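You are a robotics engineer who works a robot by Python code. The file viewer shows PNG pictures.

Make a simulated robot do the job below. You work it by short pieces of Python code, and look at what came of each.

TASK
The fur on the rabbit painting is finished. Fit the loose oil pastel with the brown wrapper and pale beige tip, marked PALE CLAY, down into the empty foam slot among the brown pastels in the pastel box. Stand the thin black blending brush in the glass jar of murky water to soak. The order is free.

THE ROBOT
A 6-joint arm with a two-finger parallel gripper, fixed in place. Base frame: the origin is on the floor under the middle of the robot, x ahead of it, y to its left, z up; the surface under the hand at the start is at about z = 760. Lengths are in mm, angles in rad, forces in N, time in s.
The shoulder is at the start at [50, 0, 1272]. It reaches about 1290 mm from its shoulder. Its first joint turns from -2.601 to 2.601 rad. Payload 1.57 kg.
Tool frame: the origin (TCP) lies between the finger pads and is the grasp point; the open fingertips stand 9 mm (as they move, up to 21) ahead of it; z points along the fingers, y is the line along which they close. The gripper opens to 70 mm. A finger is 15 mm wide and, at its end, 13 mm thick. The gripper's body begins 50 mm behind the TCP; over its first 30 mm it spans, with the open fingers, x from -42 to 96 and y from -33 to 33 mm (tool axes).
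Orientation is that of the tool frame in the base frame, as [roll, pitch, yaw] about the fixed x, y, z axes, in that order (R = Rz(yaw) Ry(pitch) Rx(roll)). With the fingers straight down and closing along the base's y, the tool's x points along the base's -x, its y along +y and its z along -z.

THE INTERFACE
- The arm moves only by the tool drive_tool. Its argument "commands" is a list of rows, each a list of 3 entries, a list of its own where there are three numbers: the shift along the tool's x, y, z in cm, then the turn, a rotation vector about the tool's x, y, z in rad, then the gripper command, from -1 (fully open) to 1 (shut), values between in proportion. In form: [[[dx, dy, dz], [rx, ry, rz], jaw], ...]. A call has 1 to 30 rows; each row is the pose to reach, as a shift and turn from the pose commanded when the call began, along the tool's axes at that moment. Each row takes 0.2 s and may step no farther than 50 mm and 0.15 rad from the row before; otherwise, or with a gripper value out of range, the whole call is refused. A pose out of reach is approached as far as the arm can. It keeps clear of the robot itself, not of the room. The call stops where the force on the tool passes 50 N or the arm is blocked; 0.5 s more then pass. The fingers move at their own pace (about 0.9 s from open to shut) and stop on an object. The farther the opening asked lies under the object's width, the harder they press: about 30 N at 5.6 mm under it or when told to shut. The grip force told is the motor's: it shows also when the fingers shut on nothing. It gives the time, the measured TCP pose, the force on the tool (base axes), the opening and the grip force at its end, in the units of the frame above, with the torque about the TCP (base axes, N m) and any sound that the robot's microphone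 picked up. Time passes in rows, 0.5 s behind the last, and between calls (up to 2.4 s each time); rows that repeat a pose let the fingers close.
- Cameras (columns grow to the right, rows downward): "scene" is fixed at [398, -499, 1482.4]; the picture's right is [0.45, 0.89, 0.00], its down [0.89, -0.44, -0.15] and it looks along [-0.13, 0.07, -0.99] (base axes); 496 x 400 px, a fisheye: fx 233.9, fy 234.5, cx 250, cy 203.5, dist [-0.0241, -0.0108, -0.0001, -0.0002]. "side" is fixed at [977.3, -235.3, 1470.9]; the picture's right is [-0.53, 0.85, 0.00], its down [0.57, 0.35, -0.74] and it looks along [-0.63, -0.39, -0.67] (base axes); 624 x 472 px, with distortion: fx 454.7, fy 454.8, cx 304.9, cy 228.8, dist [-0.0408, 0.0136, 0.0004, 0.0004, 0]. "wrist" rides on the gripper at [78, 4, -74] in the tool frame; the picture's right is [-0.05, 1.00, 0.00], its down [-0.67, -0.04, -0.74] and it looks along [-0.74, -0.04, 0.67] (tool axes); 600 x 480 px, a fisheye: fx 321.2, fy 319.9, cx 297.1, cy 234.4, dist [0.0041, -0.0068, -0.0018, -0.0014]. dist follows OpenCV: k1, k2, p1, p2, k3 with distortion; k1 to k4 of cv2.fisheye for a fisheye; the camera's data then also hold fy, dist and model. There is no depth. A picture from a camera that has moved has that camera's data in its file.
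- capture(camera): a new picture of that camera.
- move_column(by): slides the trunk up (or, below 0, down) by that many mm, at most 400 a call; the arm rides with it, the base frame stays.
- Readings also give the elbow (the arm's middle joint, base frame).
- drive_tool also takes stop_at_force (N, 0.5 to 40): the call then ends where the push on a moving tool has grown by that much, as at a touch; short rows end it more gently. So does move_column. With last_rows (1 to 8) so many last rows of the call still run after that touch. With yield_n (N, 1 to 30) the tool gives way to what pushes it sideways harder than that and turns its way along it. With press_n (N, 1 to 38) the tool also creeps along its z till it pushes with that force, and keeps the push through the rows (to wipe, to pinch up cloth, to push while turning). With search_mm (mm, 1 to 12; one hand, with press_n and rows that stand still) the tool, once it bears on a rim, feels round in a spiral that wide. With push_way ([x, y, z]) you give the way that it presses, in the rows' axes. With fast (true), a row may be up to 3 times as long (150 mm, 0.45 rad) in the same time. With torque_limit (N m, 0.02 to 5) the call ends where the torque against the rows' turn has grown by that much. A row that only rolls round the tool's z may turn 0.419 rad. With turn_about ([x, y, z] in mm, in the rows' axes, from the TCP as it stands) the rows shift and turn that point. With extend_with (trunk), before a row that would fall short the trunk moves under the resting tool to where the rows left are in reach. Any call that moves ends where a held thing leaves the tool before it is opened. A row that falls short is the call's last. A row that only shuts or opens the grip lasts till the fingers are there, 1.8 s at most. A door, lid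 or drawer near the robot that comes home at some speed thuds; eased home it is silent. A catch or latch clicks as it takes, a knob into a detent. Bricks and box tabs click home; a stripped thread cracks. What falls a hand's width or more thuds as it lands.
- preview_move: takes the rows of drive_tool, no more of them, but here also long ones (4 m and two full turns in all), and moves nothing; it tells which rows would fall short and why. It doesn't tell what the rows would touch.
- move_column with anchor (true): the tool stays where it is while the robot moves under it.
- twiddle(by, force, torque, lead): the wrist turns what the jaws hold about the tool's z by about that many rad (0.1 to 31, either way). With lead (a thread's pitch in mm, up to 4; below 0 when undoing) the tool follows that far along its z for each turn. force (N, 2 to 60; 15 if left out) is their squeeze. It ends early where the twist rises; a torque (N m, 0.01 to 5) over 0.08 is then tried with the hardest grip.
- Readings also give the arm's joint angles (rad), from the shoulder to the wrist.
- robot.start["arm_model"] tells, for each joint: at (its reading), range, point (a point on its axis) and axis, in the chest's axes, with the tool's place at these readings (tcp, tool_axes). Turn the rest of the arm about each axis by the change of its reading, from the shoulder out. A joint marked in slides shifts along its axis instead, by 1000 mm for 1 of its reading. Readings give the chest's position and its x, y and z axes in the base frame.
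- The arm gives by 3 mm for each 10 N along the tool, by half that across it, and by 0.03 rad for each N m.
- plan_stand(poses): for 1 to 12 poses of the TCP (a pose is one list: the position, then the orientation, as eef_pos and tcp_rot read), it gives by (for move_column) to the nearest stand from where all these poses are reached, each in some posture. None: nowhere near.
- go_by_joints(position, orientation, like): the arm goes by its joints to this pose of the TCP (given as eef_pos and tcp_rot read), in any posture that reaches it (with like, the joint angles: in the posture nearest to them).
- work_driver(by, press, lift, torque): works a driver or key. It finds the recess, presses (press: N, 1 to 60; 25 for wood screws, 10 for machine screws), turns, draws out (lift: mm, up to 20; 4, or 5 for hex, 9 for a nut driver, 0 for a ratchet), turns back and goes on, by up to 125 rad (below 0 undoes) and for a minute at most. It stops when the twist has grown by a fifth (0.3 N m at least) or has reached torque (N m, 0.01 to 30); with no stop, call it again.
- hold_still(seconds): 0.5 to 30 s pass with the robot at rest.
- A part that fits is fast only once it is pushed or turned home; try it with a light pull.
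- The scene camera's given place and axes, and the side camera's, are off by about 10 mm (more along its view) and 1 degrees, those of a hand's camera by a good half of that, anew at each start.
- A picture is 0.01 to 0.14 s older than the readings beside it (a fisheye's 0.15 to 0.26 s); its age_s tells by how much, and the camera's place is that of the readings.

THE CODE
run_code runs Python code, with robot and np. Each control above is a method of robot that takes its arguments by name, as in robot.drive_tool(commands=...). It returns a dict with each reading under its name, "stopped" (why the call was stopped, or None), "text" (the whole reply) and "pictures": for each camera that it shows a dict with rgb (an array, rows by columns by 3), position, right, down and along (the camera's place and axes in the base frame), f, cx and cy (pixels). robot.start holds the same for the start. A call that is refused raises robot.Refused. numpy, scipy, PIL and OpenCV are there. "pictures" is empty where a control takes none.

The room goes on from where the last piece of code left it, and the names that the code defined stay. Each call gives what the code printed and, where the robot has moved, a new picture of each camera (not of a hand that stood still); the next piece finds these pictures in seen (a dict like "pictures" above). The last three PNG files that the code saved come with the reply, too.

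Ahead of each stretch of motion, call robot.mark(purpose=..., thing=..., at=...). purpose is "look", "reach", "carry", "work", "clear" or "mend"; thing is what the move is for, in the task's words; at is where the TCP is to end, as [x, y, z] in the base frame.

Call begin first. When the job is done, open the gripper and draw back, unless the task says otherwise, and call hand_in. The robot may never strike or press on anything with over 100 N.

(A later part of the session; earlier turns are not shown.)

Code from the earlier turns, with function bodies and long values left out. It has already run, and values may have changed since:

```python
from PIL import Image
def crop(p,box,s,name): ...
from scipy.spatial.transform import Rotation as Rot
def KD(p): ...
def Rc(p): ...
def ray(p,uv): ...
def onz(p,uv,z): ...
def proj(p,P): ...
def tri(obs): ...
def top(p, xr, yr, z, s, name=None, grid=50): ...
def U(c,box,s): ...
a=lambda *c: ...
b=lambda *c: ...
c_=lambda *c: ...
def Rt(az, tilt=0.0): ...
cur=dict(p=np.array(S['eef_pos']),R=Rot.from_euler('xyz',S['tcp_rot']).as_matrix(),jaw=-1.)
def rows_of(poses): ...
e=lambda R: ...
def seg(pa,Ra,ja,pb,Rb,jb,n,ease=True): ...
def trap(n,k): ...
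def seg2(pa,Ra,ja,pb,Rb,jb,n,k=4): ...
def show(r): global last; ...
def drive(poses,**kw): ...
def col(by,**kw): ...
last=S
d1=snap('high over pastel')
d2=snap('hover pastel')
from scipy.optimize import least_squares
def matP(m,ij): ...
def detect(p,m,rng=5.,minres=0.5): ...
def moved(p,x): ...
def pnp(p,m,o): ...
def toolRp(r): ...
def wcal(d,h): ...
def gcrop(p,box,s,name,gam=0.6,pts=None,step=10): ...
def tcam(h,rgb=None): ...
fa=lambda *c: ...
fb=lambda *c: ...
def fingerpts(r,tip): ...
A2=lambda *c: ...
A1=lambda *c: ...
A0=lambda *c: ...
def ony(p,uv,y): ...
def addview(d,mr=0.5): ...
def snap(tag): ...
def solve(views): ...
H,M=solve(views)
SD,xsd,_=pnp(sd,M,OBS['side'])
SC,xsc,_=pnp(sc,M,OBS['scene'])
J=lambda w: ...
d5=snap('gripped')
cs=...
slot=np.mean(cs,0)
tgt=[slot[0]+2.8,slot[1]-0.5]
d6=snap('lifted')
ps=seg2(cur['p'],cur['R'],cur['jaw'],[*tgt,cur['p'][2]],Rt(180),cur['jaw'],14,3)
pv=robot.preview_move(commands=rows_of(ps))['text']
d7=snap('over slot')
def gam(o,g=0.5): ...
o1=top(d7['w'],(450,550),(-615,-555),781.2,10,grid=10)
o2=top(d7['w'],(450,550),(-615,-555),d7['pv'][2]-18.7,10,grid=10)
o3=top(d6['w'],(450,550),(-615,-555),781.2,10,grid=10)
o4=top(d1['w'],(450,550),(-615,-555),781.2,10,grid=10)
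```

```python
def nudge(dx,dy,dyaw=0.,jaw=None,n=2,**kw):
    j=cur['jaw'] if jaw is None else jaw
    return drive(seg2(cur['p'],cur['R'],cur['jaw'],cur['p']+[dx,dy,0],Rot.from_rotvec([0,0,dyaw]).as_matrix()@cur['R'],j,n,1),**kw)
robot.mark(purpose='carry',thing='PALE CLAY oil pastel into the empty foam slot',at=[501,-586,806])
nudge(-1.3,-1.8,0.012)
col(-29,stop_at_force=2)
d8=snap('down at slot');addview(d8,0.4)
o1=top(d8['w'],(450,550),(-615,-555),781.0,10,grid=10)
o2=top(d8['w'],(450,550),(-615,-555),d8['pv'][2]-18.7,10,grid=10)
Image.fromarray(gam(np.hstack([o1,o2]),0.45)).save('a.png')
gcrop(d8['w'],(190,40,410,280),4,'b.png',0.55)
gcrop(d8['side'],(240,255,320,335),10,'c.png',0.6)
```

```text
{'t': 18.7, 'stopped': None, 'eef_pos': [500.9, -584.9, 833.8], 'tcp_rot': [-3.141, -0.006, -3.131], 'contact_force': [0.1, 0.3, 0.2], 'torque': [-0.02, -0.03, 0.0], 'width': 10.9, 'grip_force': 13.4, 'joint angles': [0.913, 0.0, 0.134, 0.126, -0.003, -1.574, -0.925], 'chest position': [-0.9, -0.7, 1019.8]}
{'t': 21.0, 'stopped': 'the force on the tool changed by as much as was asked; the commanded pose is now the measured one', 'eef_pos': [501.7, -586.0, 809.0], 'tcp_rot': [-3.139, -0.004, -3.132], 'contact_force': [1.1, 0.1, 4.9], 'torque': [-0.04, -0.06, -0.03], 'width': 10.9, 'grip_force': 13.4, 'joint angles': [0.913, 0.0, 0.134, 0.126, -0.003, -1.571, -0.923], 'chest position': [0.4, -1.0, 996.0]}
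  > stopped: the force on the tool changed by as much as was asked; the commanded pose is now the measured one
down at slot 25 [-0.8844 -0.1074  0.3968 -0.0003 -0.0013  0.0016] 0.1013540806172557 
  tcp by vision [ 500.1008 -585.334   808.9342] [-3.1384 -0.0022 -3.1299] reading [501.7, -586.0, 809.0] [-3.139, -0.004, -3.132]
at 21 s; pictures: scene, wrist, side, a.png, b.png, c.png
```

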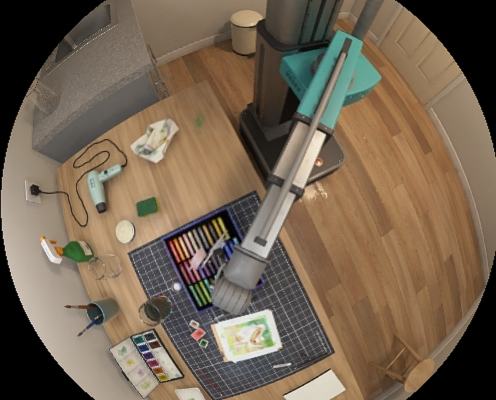

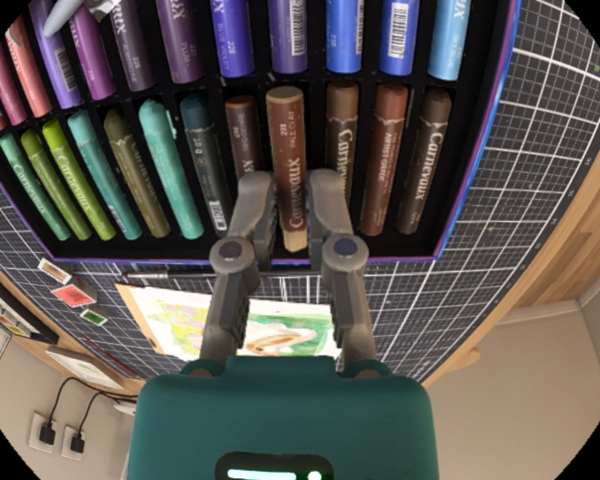

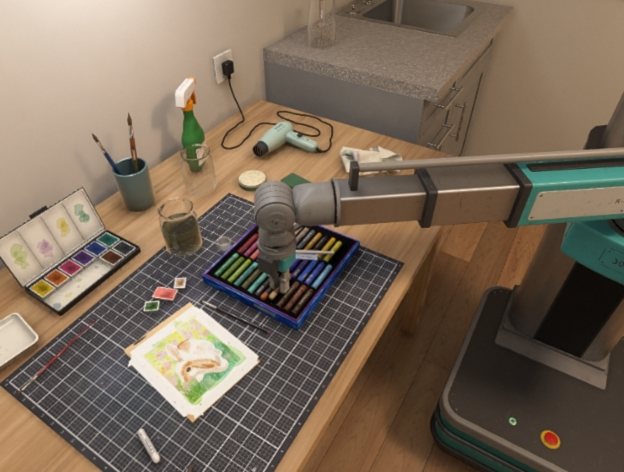

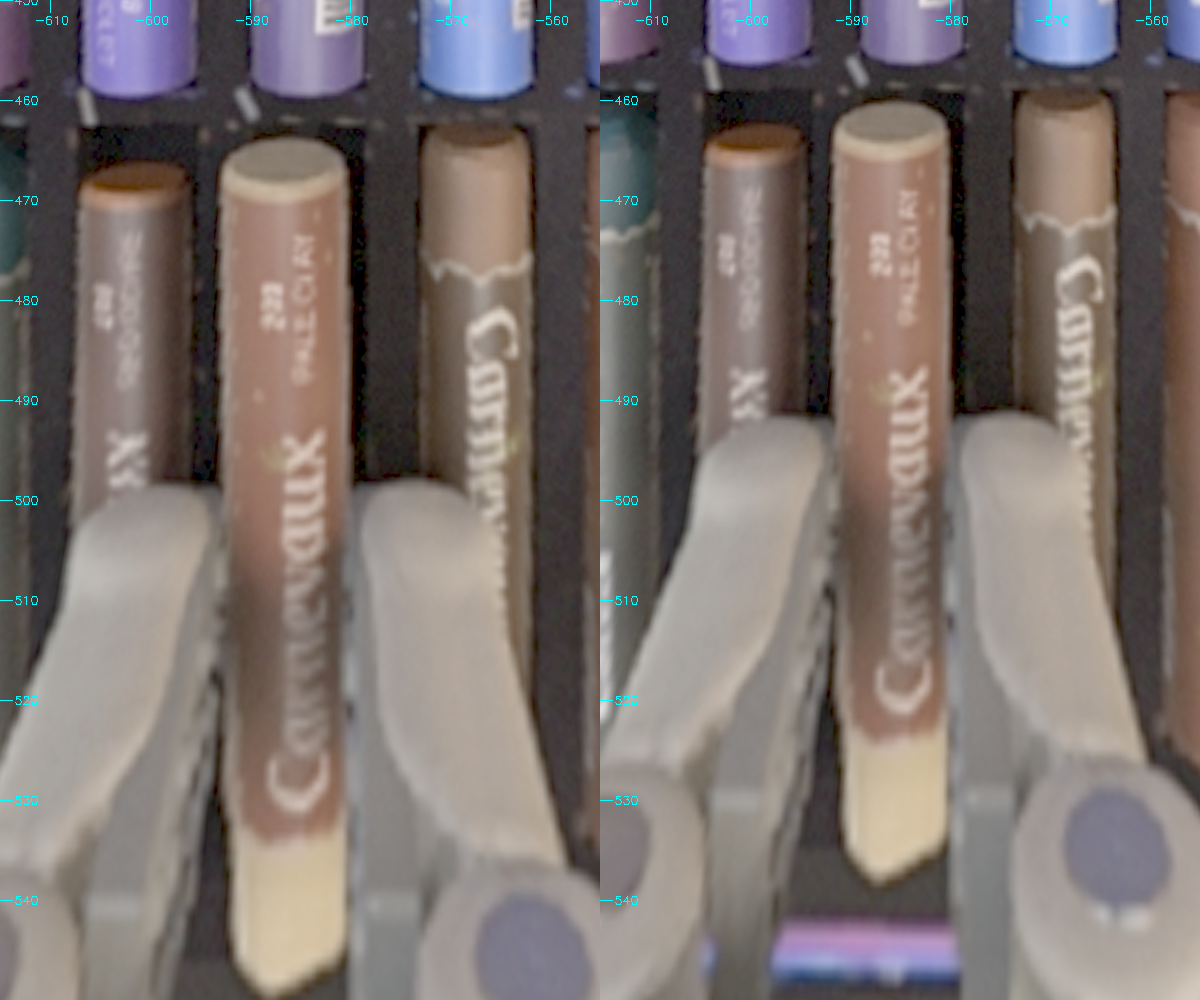

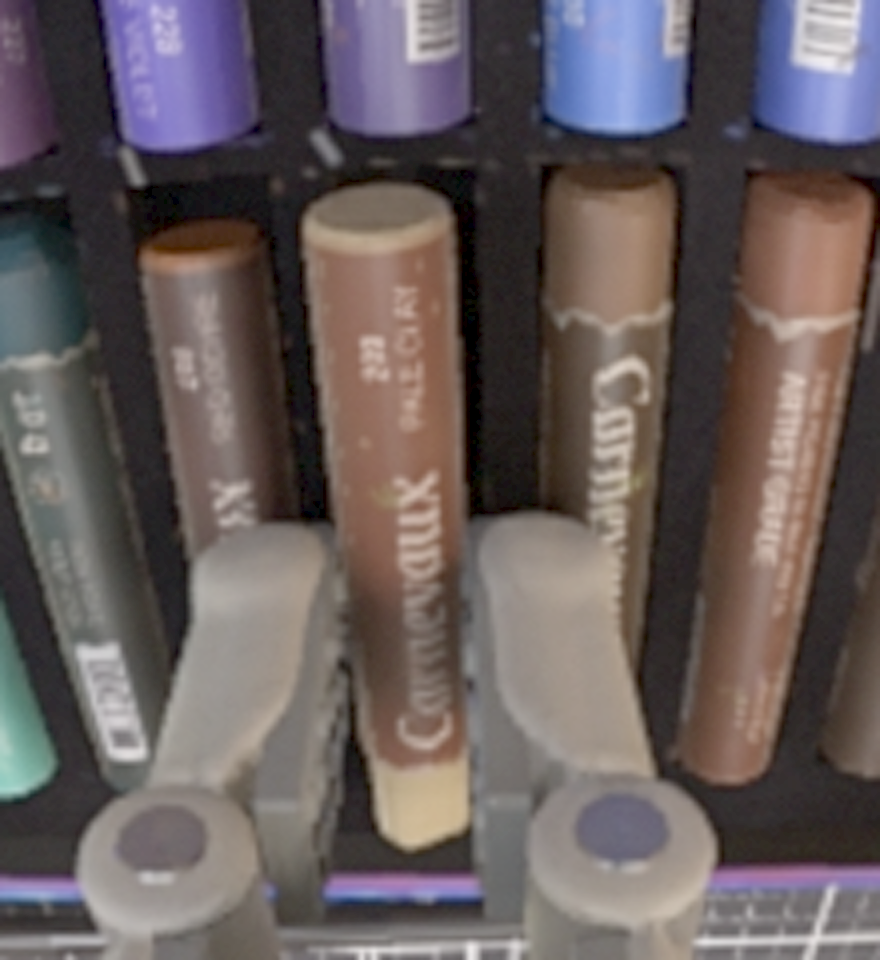

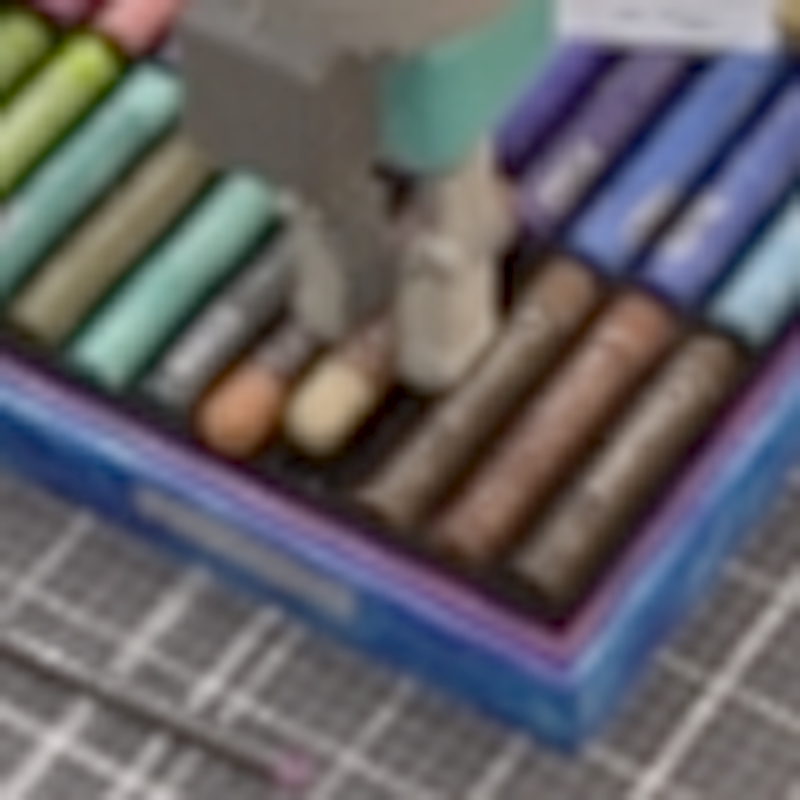

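```python
cur['p']=np.array(last['eef_pos']);cur['R']=toolRp(last)[0]
col(1.5)
nudge(0.8,1.3,-0.004,n=4)
d9=snap('centred');addview(d9,0.4)
o1=top(d9['w'],(450,550),(-615,-555),781.0,10,grid=10)
o2=top(d9['w'],(450,550),(-615,-555),d9['pv'][2]-18.7,10,grid=10)
Image.fromarray(gam(np.hstack([o1,o2]),0.45)).save('a.png')
```

```text
{'t': 21.6, 'stopped': None, 'eef_pos': [500.8, -586.4, 811.8], 'tcp_rot': [-3.141, -0.006, -3.132], 'contact_force': [0.8, 0.0, -1.1], 'torque': [-0.01, 0.02, -0.01], 'width': 10.9, 'grip_force': 13.6, 'joint angles': [0.913, 0.0, 0.134, 0.126, -0.003, -1.573, -0.923], 'chest position': [0.2, 0.7, 998.3]}
{'t': 22.5, 'stopped': None, 'eef_pos': [501.9, -586.0, 811.6], 'tcp_rot': [-3.141, -0.006, -3.132], 'contact_force': [0.6, 0.4, 0.4], 'torque': [-0.03, 0.01, -0.01], 'width': 10.9, 'grip_force': 13.2, 'joint angles': [0.911, 0.0, 0.134, 0.126, -0.003, -1.574, -0.923], 'chest position': [0.2, 0.7, 998.2]}
centred 28 [-1.6086  0.5952  0.0341 -0.001  -0.0013  0.0017] 0.09952364165471295 
  tcp by vision [ 500.6485 -584.4341  810.8383] [-3.1411 -0.0039 -3.1298] reading [501.9, -586.0, 811.6] [-3.141, -0.006, -3.132]
at 23 s; pictures: scene, wrist, side, a.png
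```

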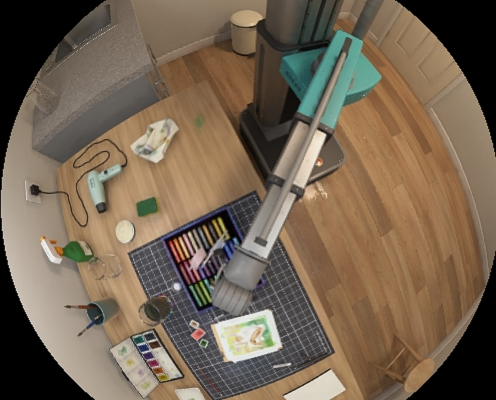

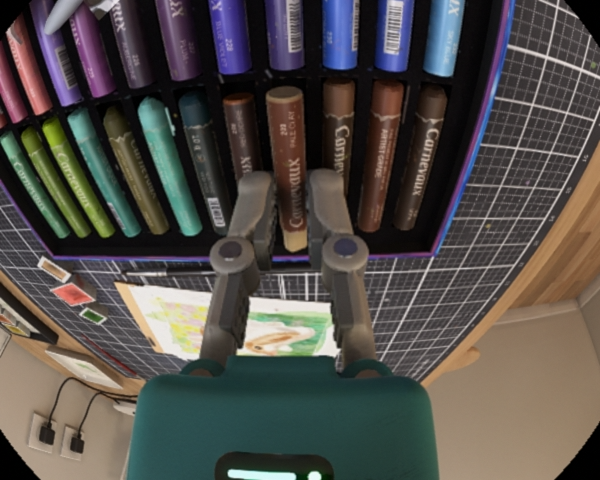

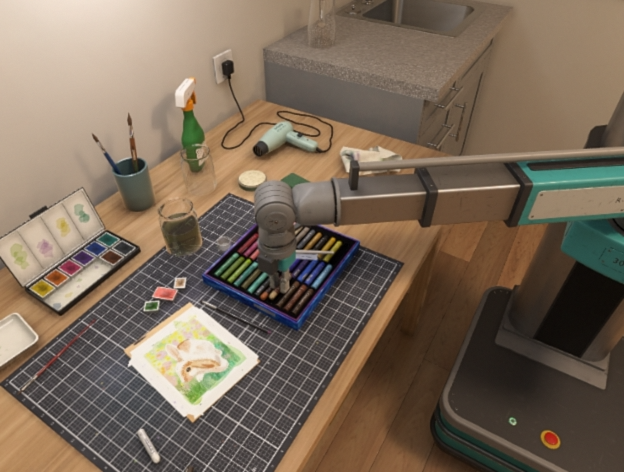

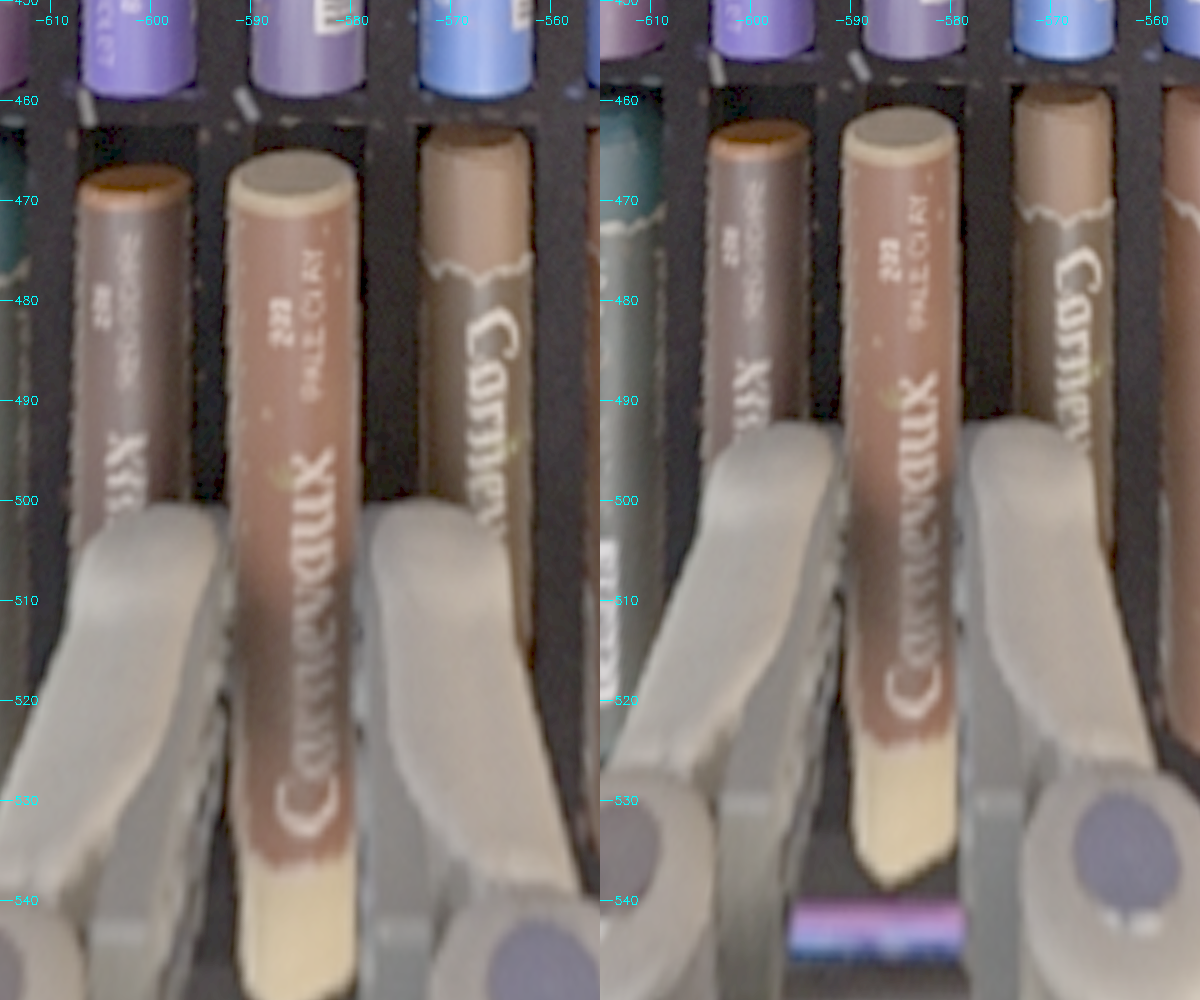

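```python
robot.mark(purpose='clear',thing='PALE CLAY oil pastel in the foam slot',at=[501,-585,811])
drive([(cur['p'],cur['R'],J(16))])
d10=snap('released');addview(d10,0.4)
o1=top(d10['w'],(450,550),(-615,-555),781.0,10,grid=10)
o2=top(moved(d10['side'],xsd),(450,550),(-615,-555),781,10,grid=10)
Image.fromarray(gam(np.hstack([o1,o2]),0.45)).save('a.png')
gcrop(d10['w'],(190,40,410,280),4,'b.png',0.55)
gcrop(d10['side'],(240,255,320,335),10,'c.png',0.6)
```

```text
{'t': 23.1, 'stopped': None, 'eef_pos': [501.9, -586.0, 811.6], 'tcp_rot': [-3.141, -0.006, -3.132], 'contact_force': [0.0, 0.4, 1.3], 'torque': [-0.01, -0.01, -0.03], 'width': 16.1, 'grip_force': 0.1, 'joint angles': [0.911, 0.0, 0.134, 0.126, -0.003, -1.574, -0.923], 'chest position': [0.2, 0.7, 998.2]}
  > mean force: [0.51, -0.15, -0.02]
released 27 [-1.6074  0.5806  0.0163 -0.0011 -0.0013  0.0015] 0.0979881716694706 
  tcp by vision [ 500.6417 -584.4541  810.8141] [-3.1411 -0.0039 -3.1299] reading [501.9, -586.0, 811.6] [-3.141, -0.006, -3.132]
at 23 s; pictures: scene, wrist, side, a.png, b.png, c.png
```

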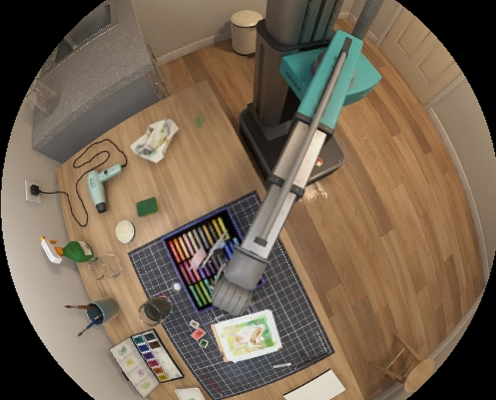

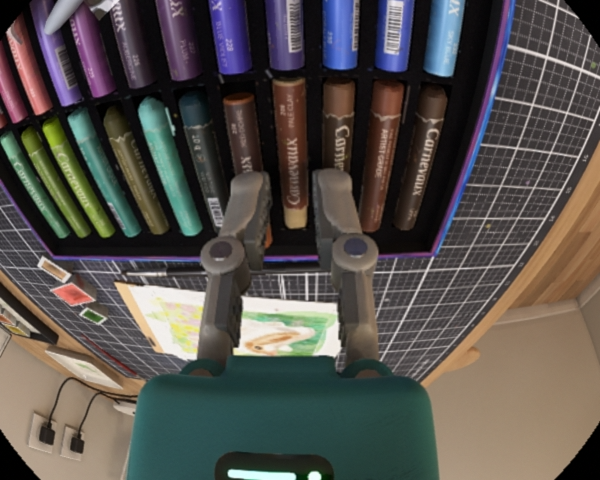

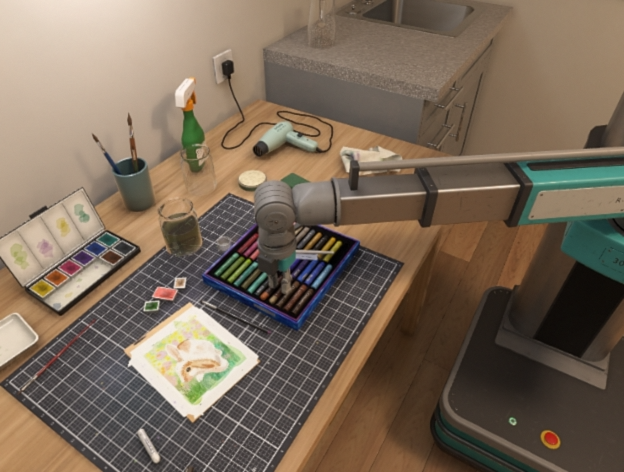

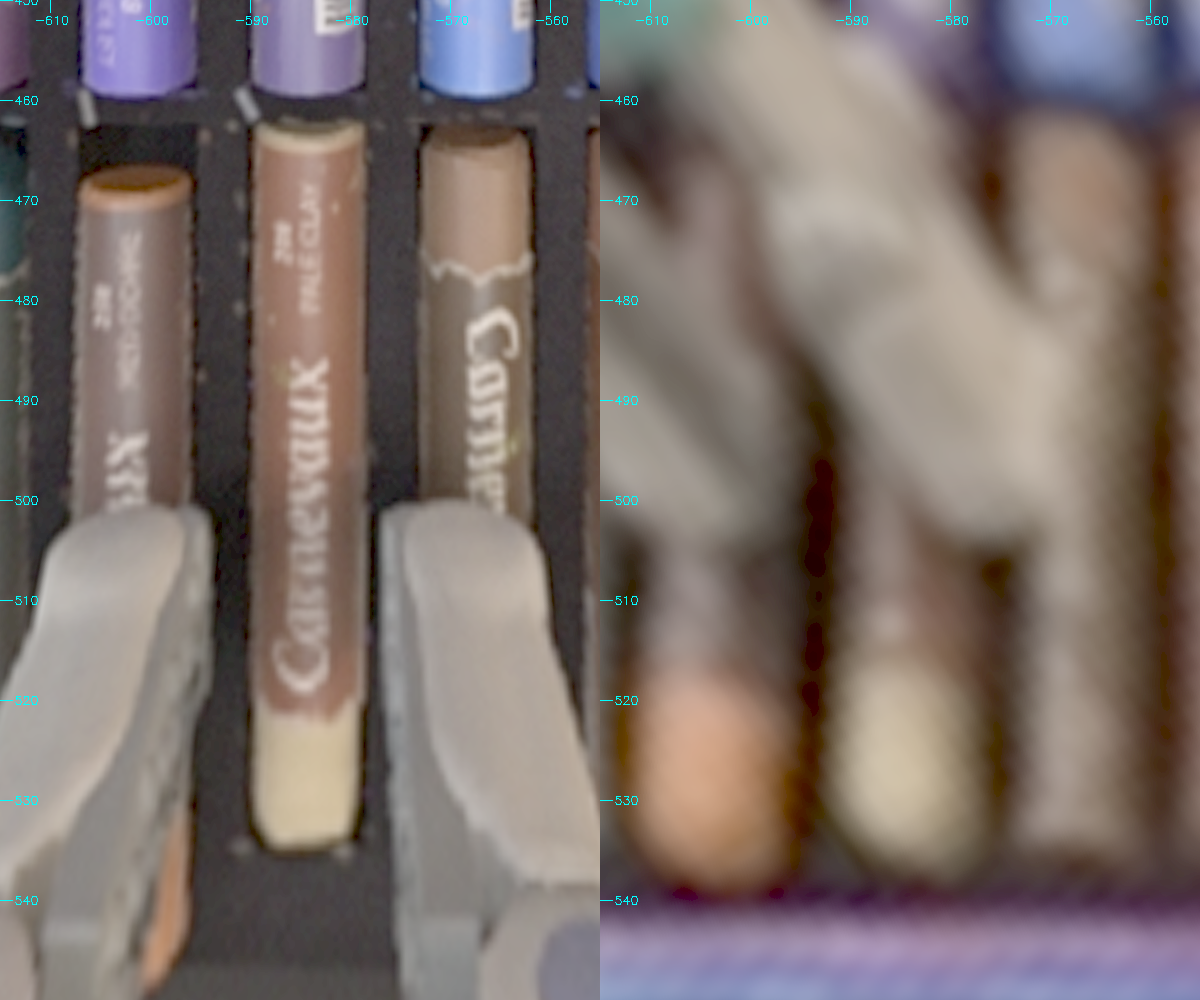

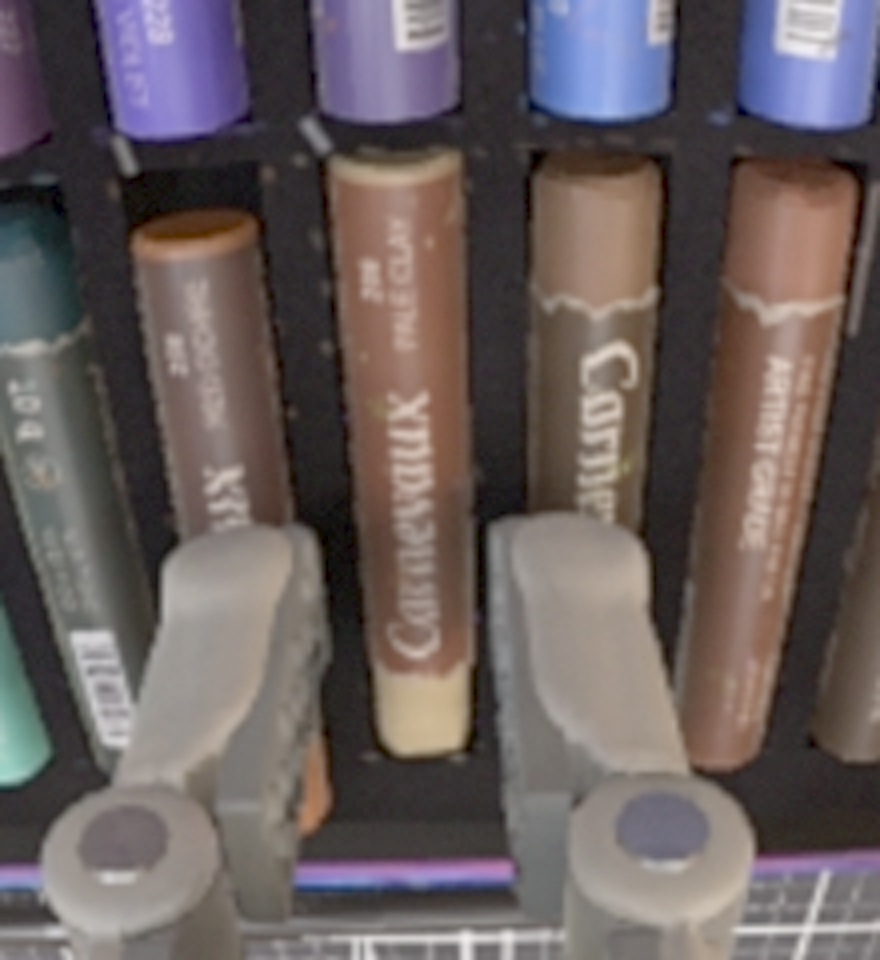

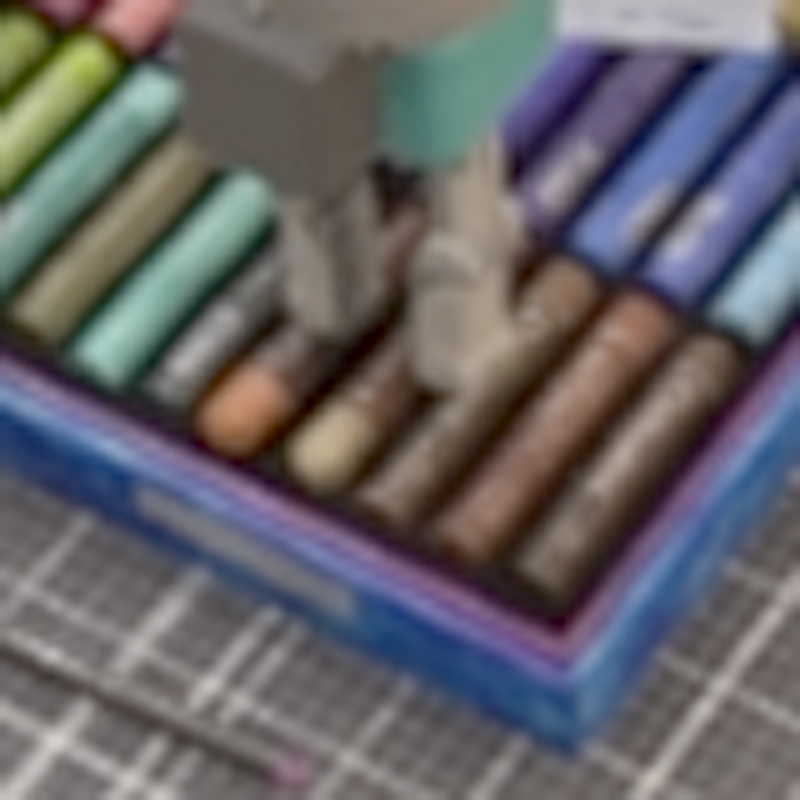

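```python
from scipy.optimize import minimize
from scipy.ndimage import map_coordinates,gaussian_filter
def samp(p,P,blur=0.6):
    key=('g',blur)
    if key not in p: p[key]=gaussian_filter(p['rgb'].astype(float).mean(2),blur)
    uv=proj(p,P);return map_coordinates(p[key],[uv[:,1],uv[:,0]],order=1)
def ncc(a,b): a=a-a.mean();b=b-b.mean();return a@b/np.sqrt((a@a)*(b@b))
ss,ph=np.meshgrid(np.arange(0.5,64,0.3),np.radians(np.arange(-55,56,5)),indexing='ij');ss=ss.ravel();ph=ph.ravel();r_=5.5
Pt=np.c_[37.1-ss,r_*np.sin(ph),18.7-r_*np.cos(ph)]
ref=samp(d9['w'],d9['pv']+Pt@d9['Rv'].T)
def cyl(x): return np.c_[x[0]+ss,x[1]+x[2]*ss/70+r_*np.sin(ph+x[5]/5.5),x[3]+(x[4]-x[3])*ss/70+r_*np.cos(ph+x[5]/5.5)]
for lvl in (True,False):
    f=lambda x:-ncc(ref,samp(d10['w'],cyl(np.r_[x[:4],x[3] if lvl else x[4],x[5]])))
    s=minimize(f,[463,-584,0,779.5,779.5,0],method='Powell',bounds=[(461,465),(-585,-583),(-1,1),(776,783),(776,783),(-2,2)]);s=minimize(f,s.x,method='BFGS');print(s.x,s.fun)
for d in(d2,):addview(d)
for yc in(-567.4,-550.4,-533.4):
    best=[]
    for zc in np.arange(776,782,0.25):
        P=cyl([467,yc,0,zc,zc,0]);m=(P[:,0]<497) if yc<-560 else P[:,0]<530
        best.append((round(ncc(samp(d7['w'],P[m]),samp(d10['w'],P[m])),3),zc))
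    print(yc,max(best))
```

```text
[ 463.1784 -583.8319    0.4454  779.4709  783.       -1.6402] -0.9097619679518134
[ 464.1559 -584.0265    0.5833  777.2892  778.8377   -1.5837] -0.9102188304206527
hover pastel 56 [-0.1422  0.3413  4.3315 -0.0003 -0.0003 -0.0004] 0.05644119501857858 
  tcp by vision [ 673.1112 -454.9153  840.31  ] [ 3.1397 -0.0028  1.7821] reading [673.9, -456.0, 835.9] [3.139, -0.003, 1.782]
-567.4 (np.float64(0.951), np.float64(779.0))
-550.4 (np.float64(0.979), np.float64(779.5))
-533.4 (np.float64(0.99), np.float64(779.25))
at 23 s; pictures: none, as the robot has not moved
```

```python
zb=M[2]+2.6
o=[gam(top(q,(575,605),(-730,-540),zb,7,grid=10),0.6) for q in(d1['w'],d6['w'],d7['w'],SD,SC)]
Image.fromarray(np.vstack(o)).save('a.png')
ja=lambda *c:U(c,(80,100),6);jb=lambda *c:U(c,(40,215),7)
rim_sd=[ja(472,672),ja(490,638),ja(530,606),ja(580,592),ja(630,596),ja(668,615),ja(676,640),ja(660,675),ja(620,700),ja(560,715),ja(505,706)]
rim_sc=[jb(697,670),jb(715,635),jb(760,620),jb(800,637),jb(830,675),jb(840,720),jb(820,760),jb(785,774),jb(745,765),jb(712,735)]
def f(x): return np.concatenate([np.linalg.norm(onz(q,pts,x[2])[:,:2]-x[:2],axis=1)-x[3] for q,pts in((SD,rim_sd),(SC,rim_sc))])
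s=least_squares(f,[490,-855,860,35]);jar=s.x;print(jar,np.round(s.fun,1))
th=np.linspace(0,2*np.pi,24,endpoint=False)
circ=lambda r,z:np.c_[jar[0]+r*np.cos(th),jar[1]+r*np.sin(th),np.full(24,z)]
PP=np.r_[circ(jar[3],jar[2]),circ(38,M[2])]
o=[]
for q in(SD,d1['w'],d6['w']):
    uv=proj(q,PP);c=uv.mean(0).astype(int);o.append(gcrop(q,(c[0]-38,c[1]-50,c[0]+38,c[1]+50),7,None,0.7,uv))
Image.fromarray(np.hstack(o)).save('b.png')
for n,o in dict(glass=[(SD,ja(690,315)),(SC,jb(400,375))],cup=[(SD,ja(297,403)),(SC,jb(388,690))],br1=[(SD,ja(292,75)),(SC,jb(168,641))],br2=[(SD,ja(73,200)),(SC,jb(263,850))],lid=[(SD,ja(12,523)),(SC,jb(485,940))]).items():print(n,tri(o))
gcrop(d5['w'],(110,275,200,375),10,'c.png',0.6)
```

```text
[ 489.1062 -852.9942  869.1298   34.3226] [ 0.9 -1.8 -0.7  0.  -0.1  1.4  1.   0.9 -0.3  0.  -0.  -1.  -1.   0.2  0.  -1.1 -1.  -0.8  0.4  1.7  1.3]
glass (array([ 301.6547, -966.5504,  868.6459]), [array([0.2, 0.1]), array([-0.1,  0.1])])
cup (array([  429.2113, -1059.2887,   866.7505]), [array([0.3, 0.1]), array([-0.1,  0.1])])
br1 (array([  375.6303, -1080.5696,   979.8457]), [array([0.1, 0. ]), array([-0.,  0.])])
br2 (array([  472.3798, -1094.1297,   969.6201]), [array([-0.1, -0.1]), array([ 0.1, -0. ])])
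lid (array([  553.5884, -1066.6656,   884.055 ]), [array([0.2, 0.1]), array([-0.1,  0.1])])
at 23 s; pictures: a.png, b.png, c.png
```

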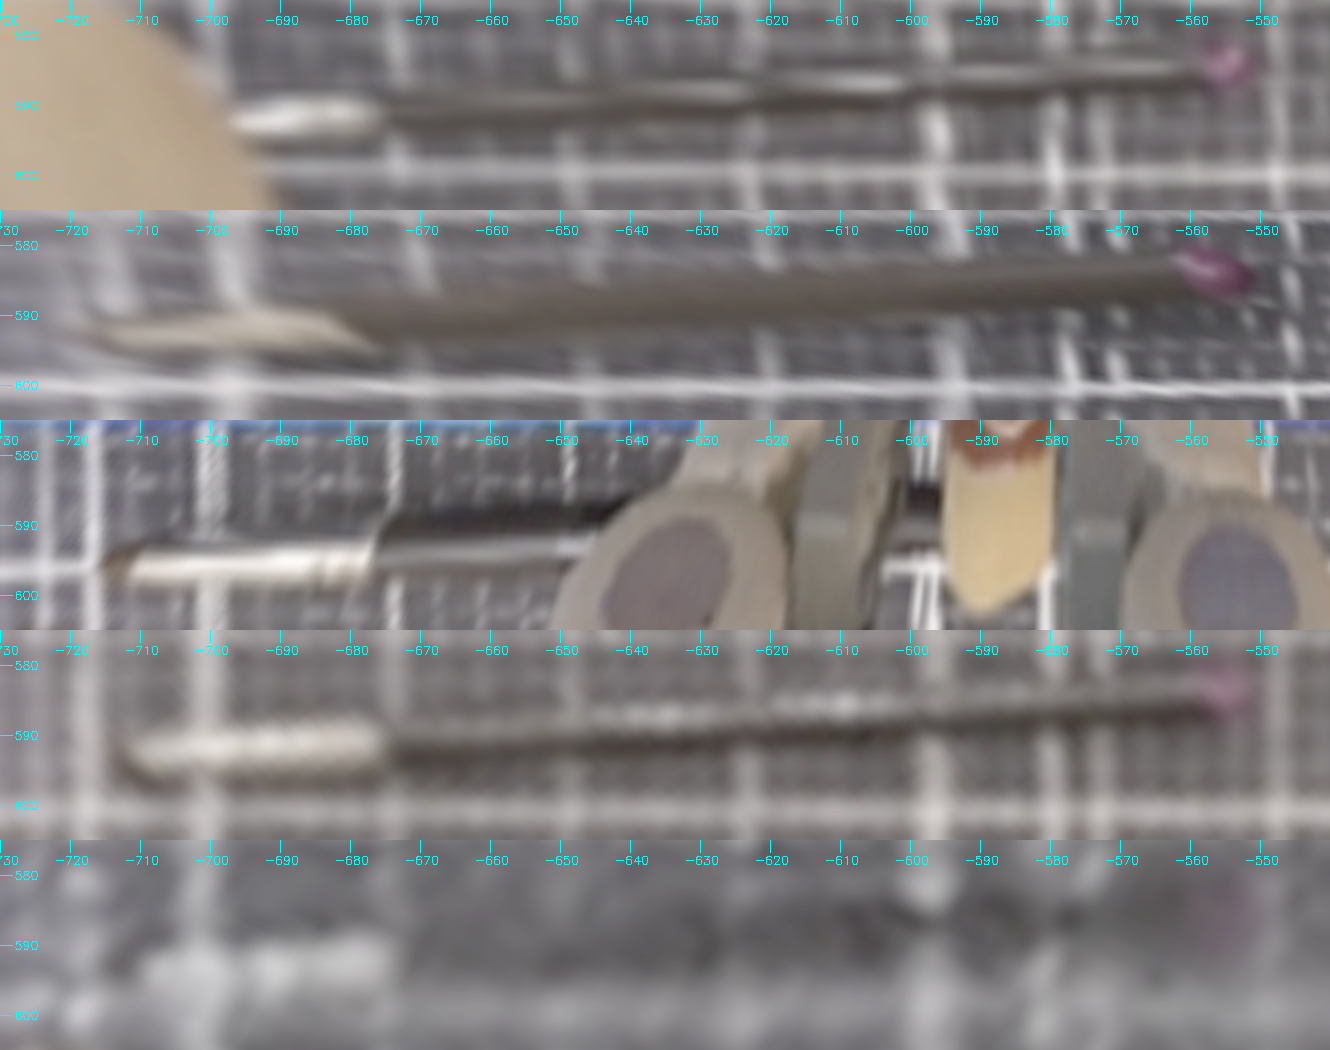

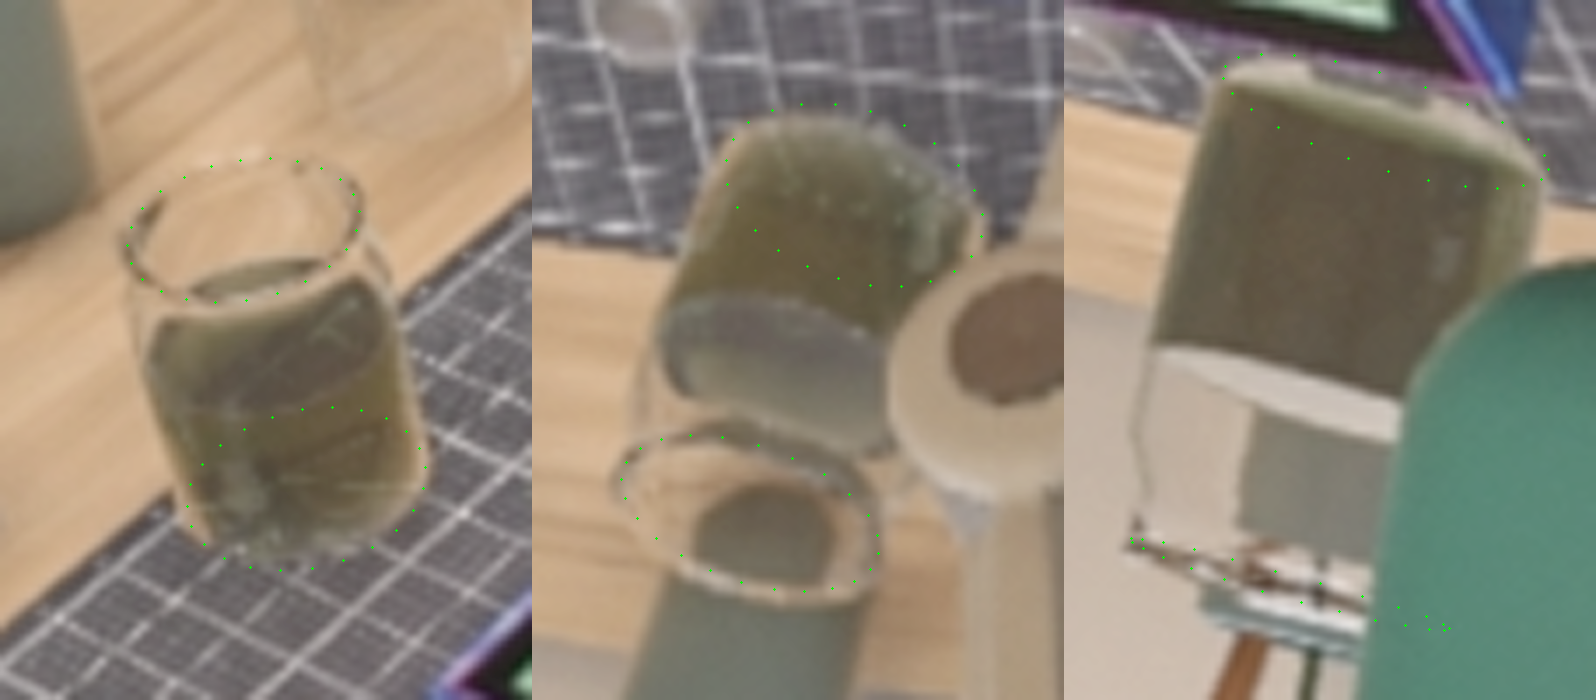

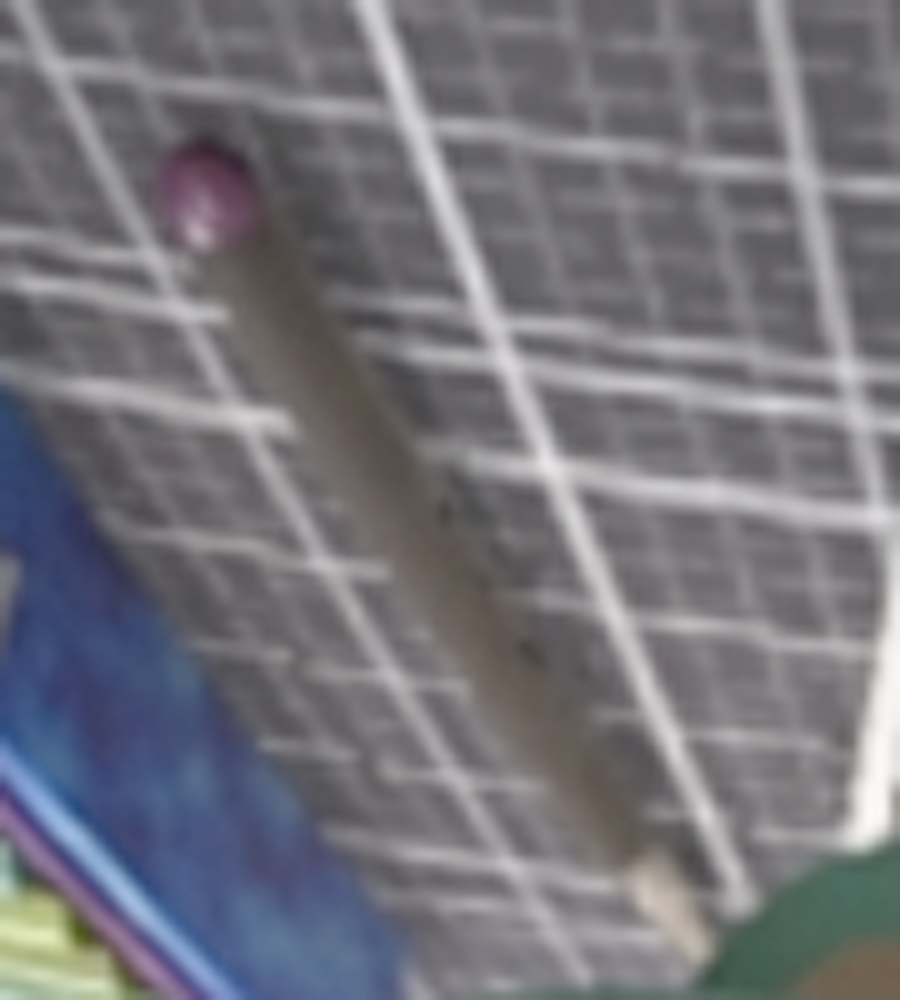

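```python
LW=185.9;AL=35.;G=np.array([-6.1,0,19.]);BT=np.array([np.cos(np.radians(AL)),0,np.sin(np.radians(AL))])
def wpath(Wa,a0,t0,j0,Wb,a1,t1,j1,n,k=3):
    out=[]
    for t in trap(n,k):
        R=Rt(a0+(a1-a0)*t,t0+(t1-t0)*t);W=np.r_[np.array(Wa[:2])*(1-t)+np.array(Wb[:2])*t,Wa[2]]
        out.append((W+LW*R[:,2],R,j0+(j1-j0)*t))
    return out
Wof=lambda:cur['p']-LW*cur['R'][:,2]
Rg=Rt(273.2,AL);gp=np.array([585.2,-570,M[2]+3.1]);pg=gp-Rg@G;Wg=pg-LW*Rg[:,2]
AZJ=245.;LEAN=22.
Rj=Rt(AZJ,AL-90+LEAN);hd=np.array([np.cos(np.radians(AZJ)),np.sin(np.radians(AZJ)),0])
tipj=np.r_[jar[:2],769]+21*hd;pj=tipj-Rj@(G+144*BT);Wj=pj-LW*Rj[:,2]
print('grasp',pg,Wg,'jar',pj,Wj,'dir',Rj@BT,'cam corner',pj+Rj@[96,0,-50],pj+Rj@[110,0,-100])
p1=wpath(Wof(),180.3,0,cur['jaw'],Wg,273.2,AL,J(20),14)
p2=wpath(np.r_[Wg[:2],Wof()[2]],273.2,AL,J(20),Wj,AZJ,AL-90+LEAN,J(20),16)
print(robot.preview_move(commands=rows_of(p1))['text']);print(robot.preview_move(commands=rows_of(p1+p2))['text'])
def ik(p,R):
    W=p-LW*R[:,2];az=np.arctan2(W[1],W[0]-50);L=Rot.from_rotvec([0,0,-az]).as_matrix()@R
    z=L[:,2];pit=np.arccos(z[0]);rol=np.arctan2(z[1],-z[2])
    B=Rot.from_rotvec([rol,0,0]).as_matrix()@Rot.from_rotvec([0,pit-np.pi/2,0]).as_matrix()@np.diag([-1.,1,-1]);D=B.T@L
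    return np.round([-az,np.hypot(W[0]-50,W[1]),rol,-pit,np.arctan2(D[1,0],D[0,0])],2)
for p,R,j in (p1+p2)[1::2]: print(ik(p,R),np.round(p+R@G))
```

```text
grasp [ 584.8706 -564.1081  783.8638] [ 578.9185 -457.6465  936.1442] jar [ 496.4933 -837.1526  915.1269] [ 453.7039 -928.9148 1071.0358] dir [-0.1583 -0.3395 -0.9272] cam corner [ 450.9586 -934.8021  904.7751] [ 434.4877 -970.1239  939.0837]
every row is in reach
every row is in reach
[  0.9  735.04  -0.04  -1.6   -1.04] [ 505. -574.  792.]
[  0.86 726.82  -0.15  -1.62  -1.28] [ 499. -563.  794.]
[  0.83 719.36  -0.25  -1.59  -1.51] [ 499. -560.  797.]
[  0.8  712.66  -0.35  -1.51  -1.74] [ 509. -564.  803.]
[  0.76 706.75  -0.42  -1.39  -1.95] [ 531. -569.  811.]
[  0.73 701.66  -0.46  -1.24  -2.14] [ 564. -572.  820.]
[  0.71 699.42  -0.47  -1.16  -2.24] [ 585. -570.  826.]
[  0.76 715.37  -0.39  -1.21  -2.28] [ 572. -589.  817.]
[  0.84 751.11  -0.26  -1.32  -2.33] [ 549. -624.  803.]
[  0.91 791.37  -0.13  -1.44  -2.35] [ 530. -658.  795.]
[  0.98 835.51  -0.01  -1.56  -2.36] [ 517. -691.  792.]
[  1.04 882.95   0.11  -1.68  -2.34] [ 508. -725.  796.]
[  1.09 933.18   0.24  -1.79  -2.3 ] [ 503. -761.  805.]
[  1.14 985.78   0.38  -1.89  -2.25] [ 502. -801.  819.]
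[   1.16 1012.85    0.45   -1.94   -2.21] [ 503. -823.  829.]
at 23 s; pictures: scene, wrist, side
```

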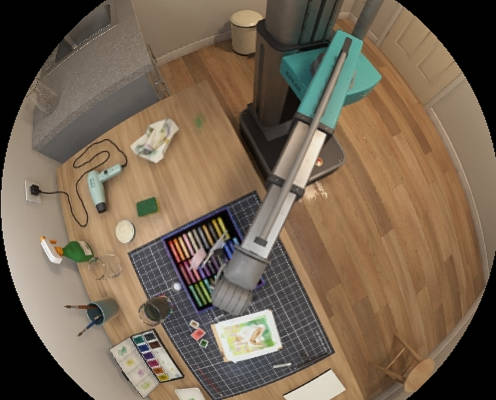

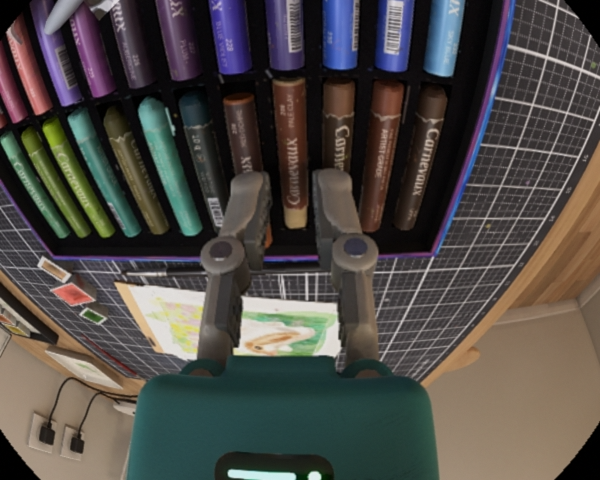

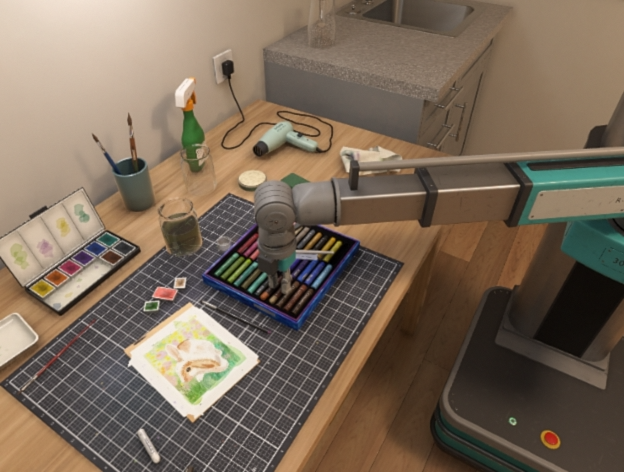

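```python
robot.mark(purpose='clear',thing='PALE CLAY oil pastel in the foam slot',at=[502,-586,832])
col(20)
robot.mark(purpose='reach',thing='thin black blending brush',at=[float(v) for v in pg])
p1=wpath(Wof(),180.3,0,cur['jaw'],Wg,273.2,AL,J(20),15)
pv=robot.preview_move(commands=rows_of(p1))['text'];print(pv)
assert pv.startswith('every')
r=drive(p1)
d11=snap('high over brush');addview(d11)
if not r['stopped'] and np.linalg.norm(d11['pv'][:2]-pg[:2])<8:
    col(pg[2]+25-d11['pv'][2])
```

```text
{'t': 23.9, 'stopped': None, 'eef_pos': [502.1, -584.7, 831.4], 'tcp_rot': [-3.141, -0.006, -3.132], 'contact_force': [-0.9, 0.0, 0.3], 'torque': [0.0, -0.01, 0.04], 'width': 16.1, 'grip_force': 0.1, 'joint angles': [0.911, 0.0, 0.134, 0.126, -0.003, -1.574, -0.923], 'chest position': [-1.2, 1.1, 1018.4]}
every row is in reach
{'t': 27.3, 'stopped': None, 'eef_pos': [584.8, -561.8, 864.9], 'tcp_rot': [3.139, -0.61, -1.514], 'contact_force': [0.3, -0.1, -0.6], 'torque': [0.01, 0.01, 0.03], 'width': 19.2, 'grip_force': 0.1, 'joint angles': [0.712, 0.0, 0.113, 0.105, -0.466, -1.164, -2.243], 'chest position': [-1.2, 1.1, 1017.9]}
high over brush 76 [-1.0881 -1.4296  0.7681 -0.0014  0.001  -0.0039] 0.0727214313226483 
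  tcp by vision [ 583.7175 -563.2808  864.4717] [ 3.1366 -0.6099 -1.5141] reading [584.8, -561.8, 864.9] [3.139, -0.61, -1.514]
{'t': 28.5, 'stopped': None, 'eef_pos': [585.2, -562.5, 806.7], 'tcp_rot': [3.141, -0.607, -1.516], 'contact_force': [0.1, -0.8, 0.7], 'torque': [-0.01, 0.0, -0.02], 'width': 19.2, 'grip_force': 0.1, 'joint angles': [0.712, 0.0, 0.113, 0.105, -0.464, -1.164, -2.241], 'chest position': [0.0, 0.4, 962.8]}
at 28 s; pictures: scene, wrist, side
```

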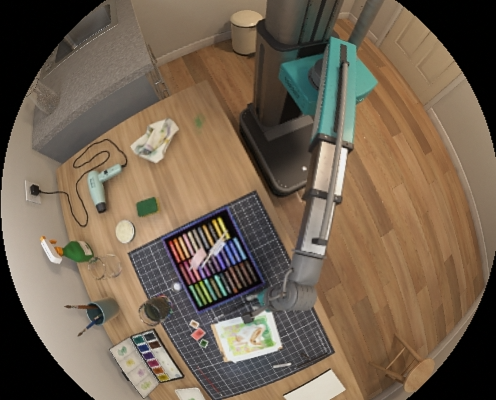

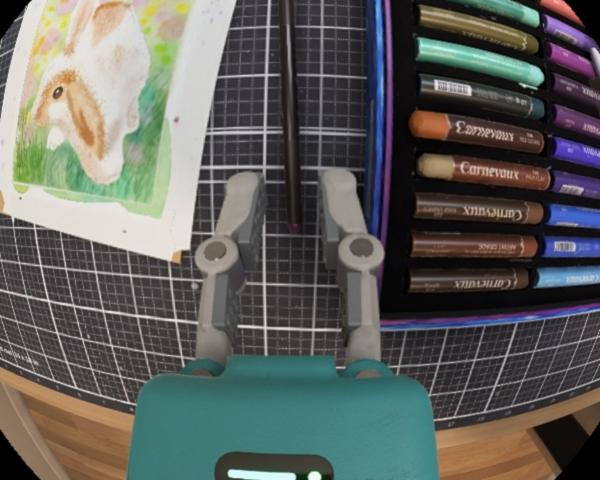

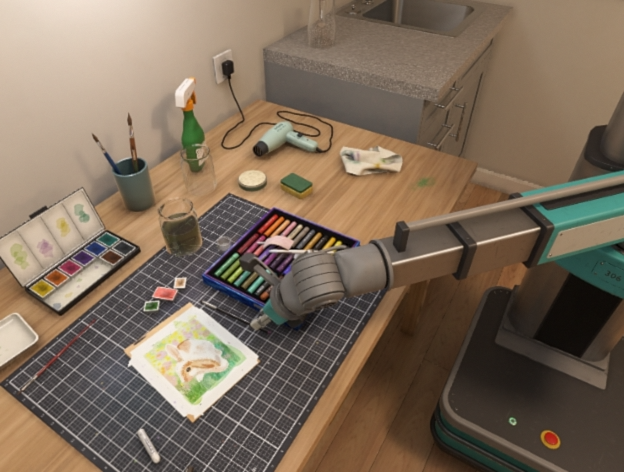

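```python
d12=snap('hover brush');addview(d12)
zb=M[2]+3.1
print('G at',d12['pv']+d12['Rv']@G,'dir',d12['Rv']@BT)
o=[gam(top(q,(560,610),(-740,-530),zb,6,grid=10),0.6) for q in(d11['w'],d12['w'])]
Image.fromarray(np.vstack(o)).save('a.png')
gcrop(d12['w'],(300,60,600,300),4,'b.png',0.55)
```

```text
hover brush 44 [-0.7385 -1.6212 -1.3177 -0.0025 -0.0014  0.0023] 0.04877520777026234 
  tcp by vision [ 584.354  -563.2261  807.7114] [ 3.1395 -0.6097 -1.5134] reading [585.2, -562.5, 806.7] [3.141, -0.607, -1.516]
G at [ 584.6498 -569.0985  788.6425] dir [ 0.0561 -0.9984 -0.0012]
at 28 s; pictures: a.png, b.png
```

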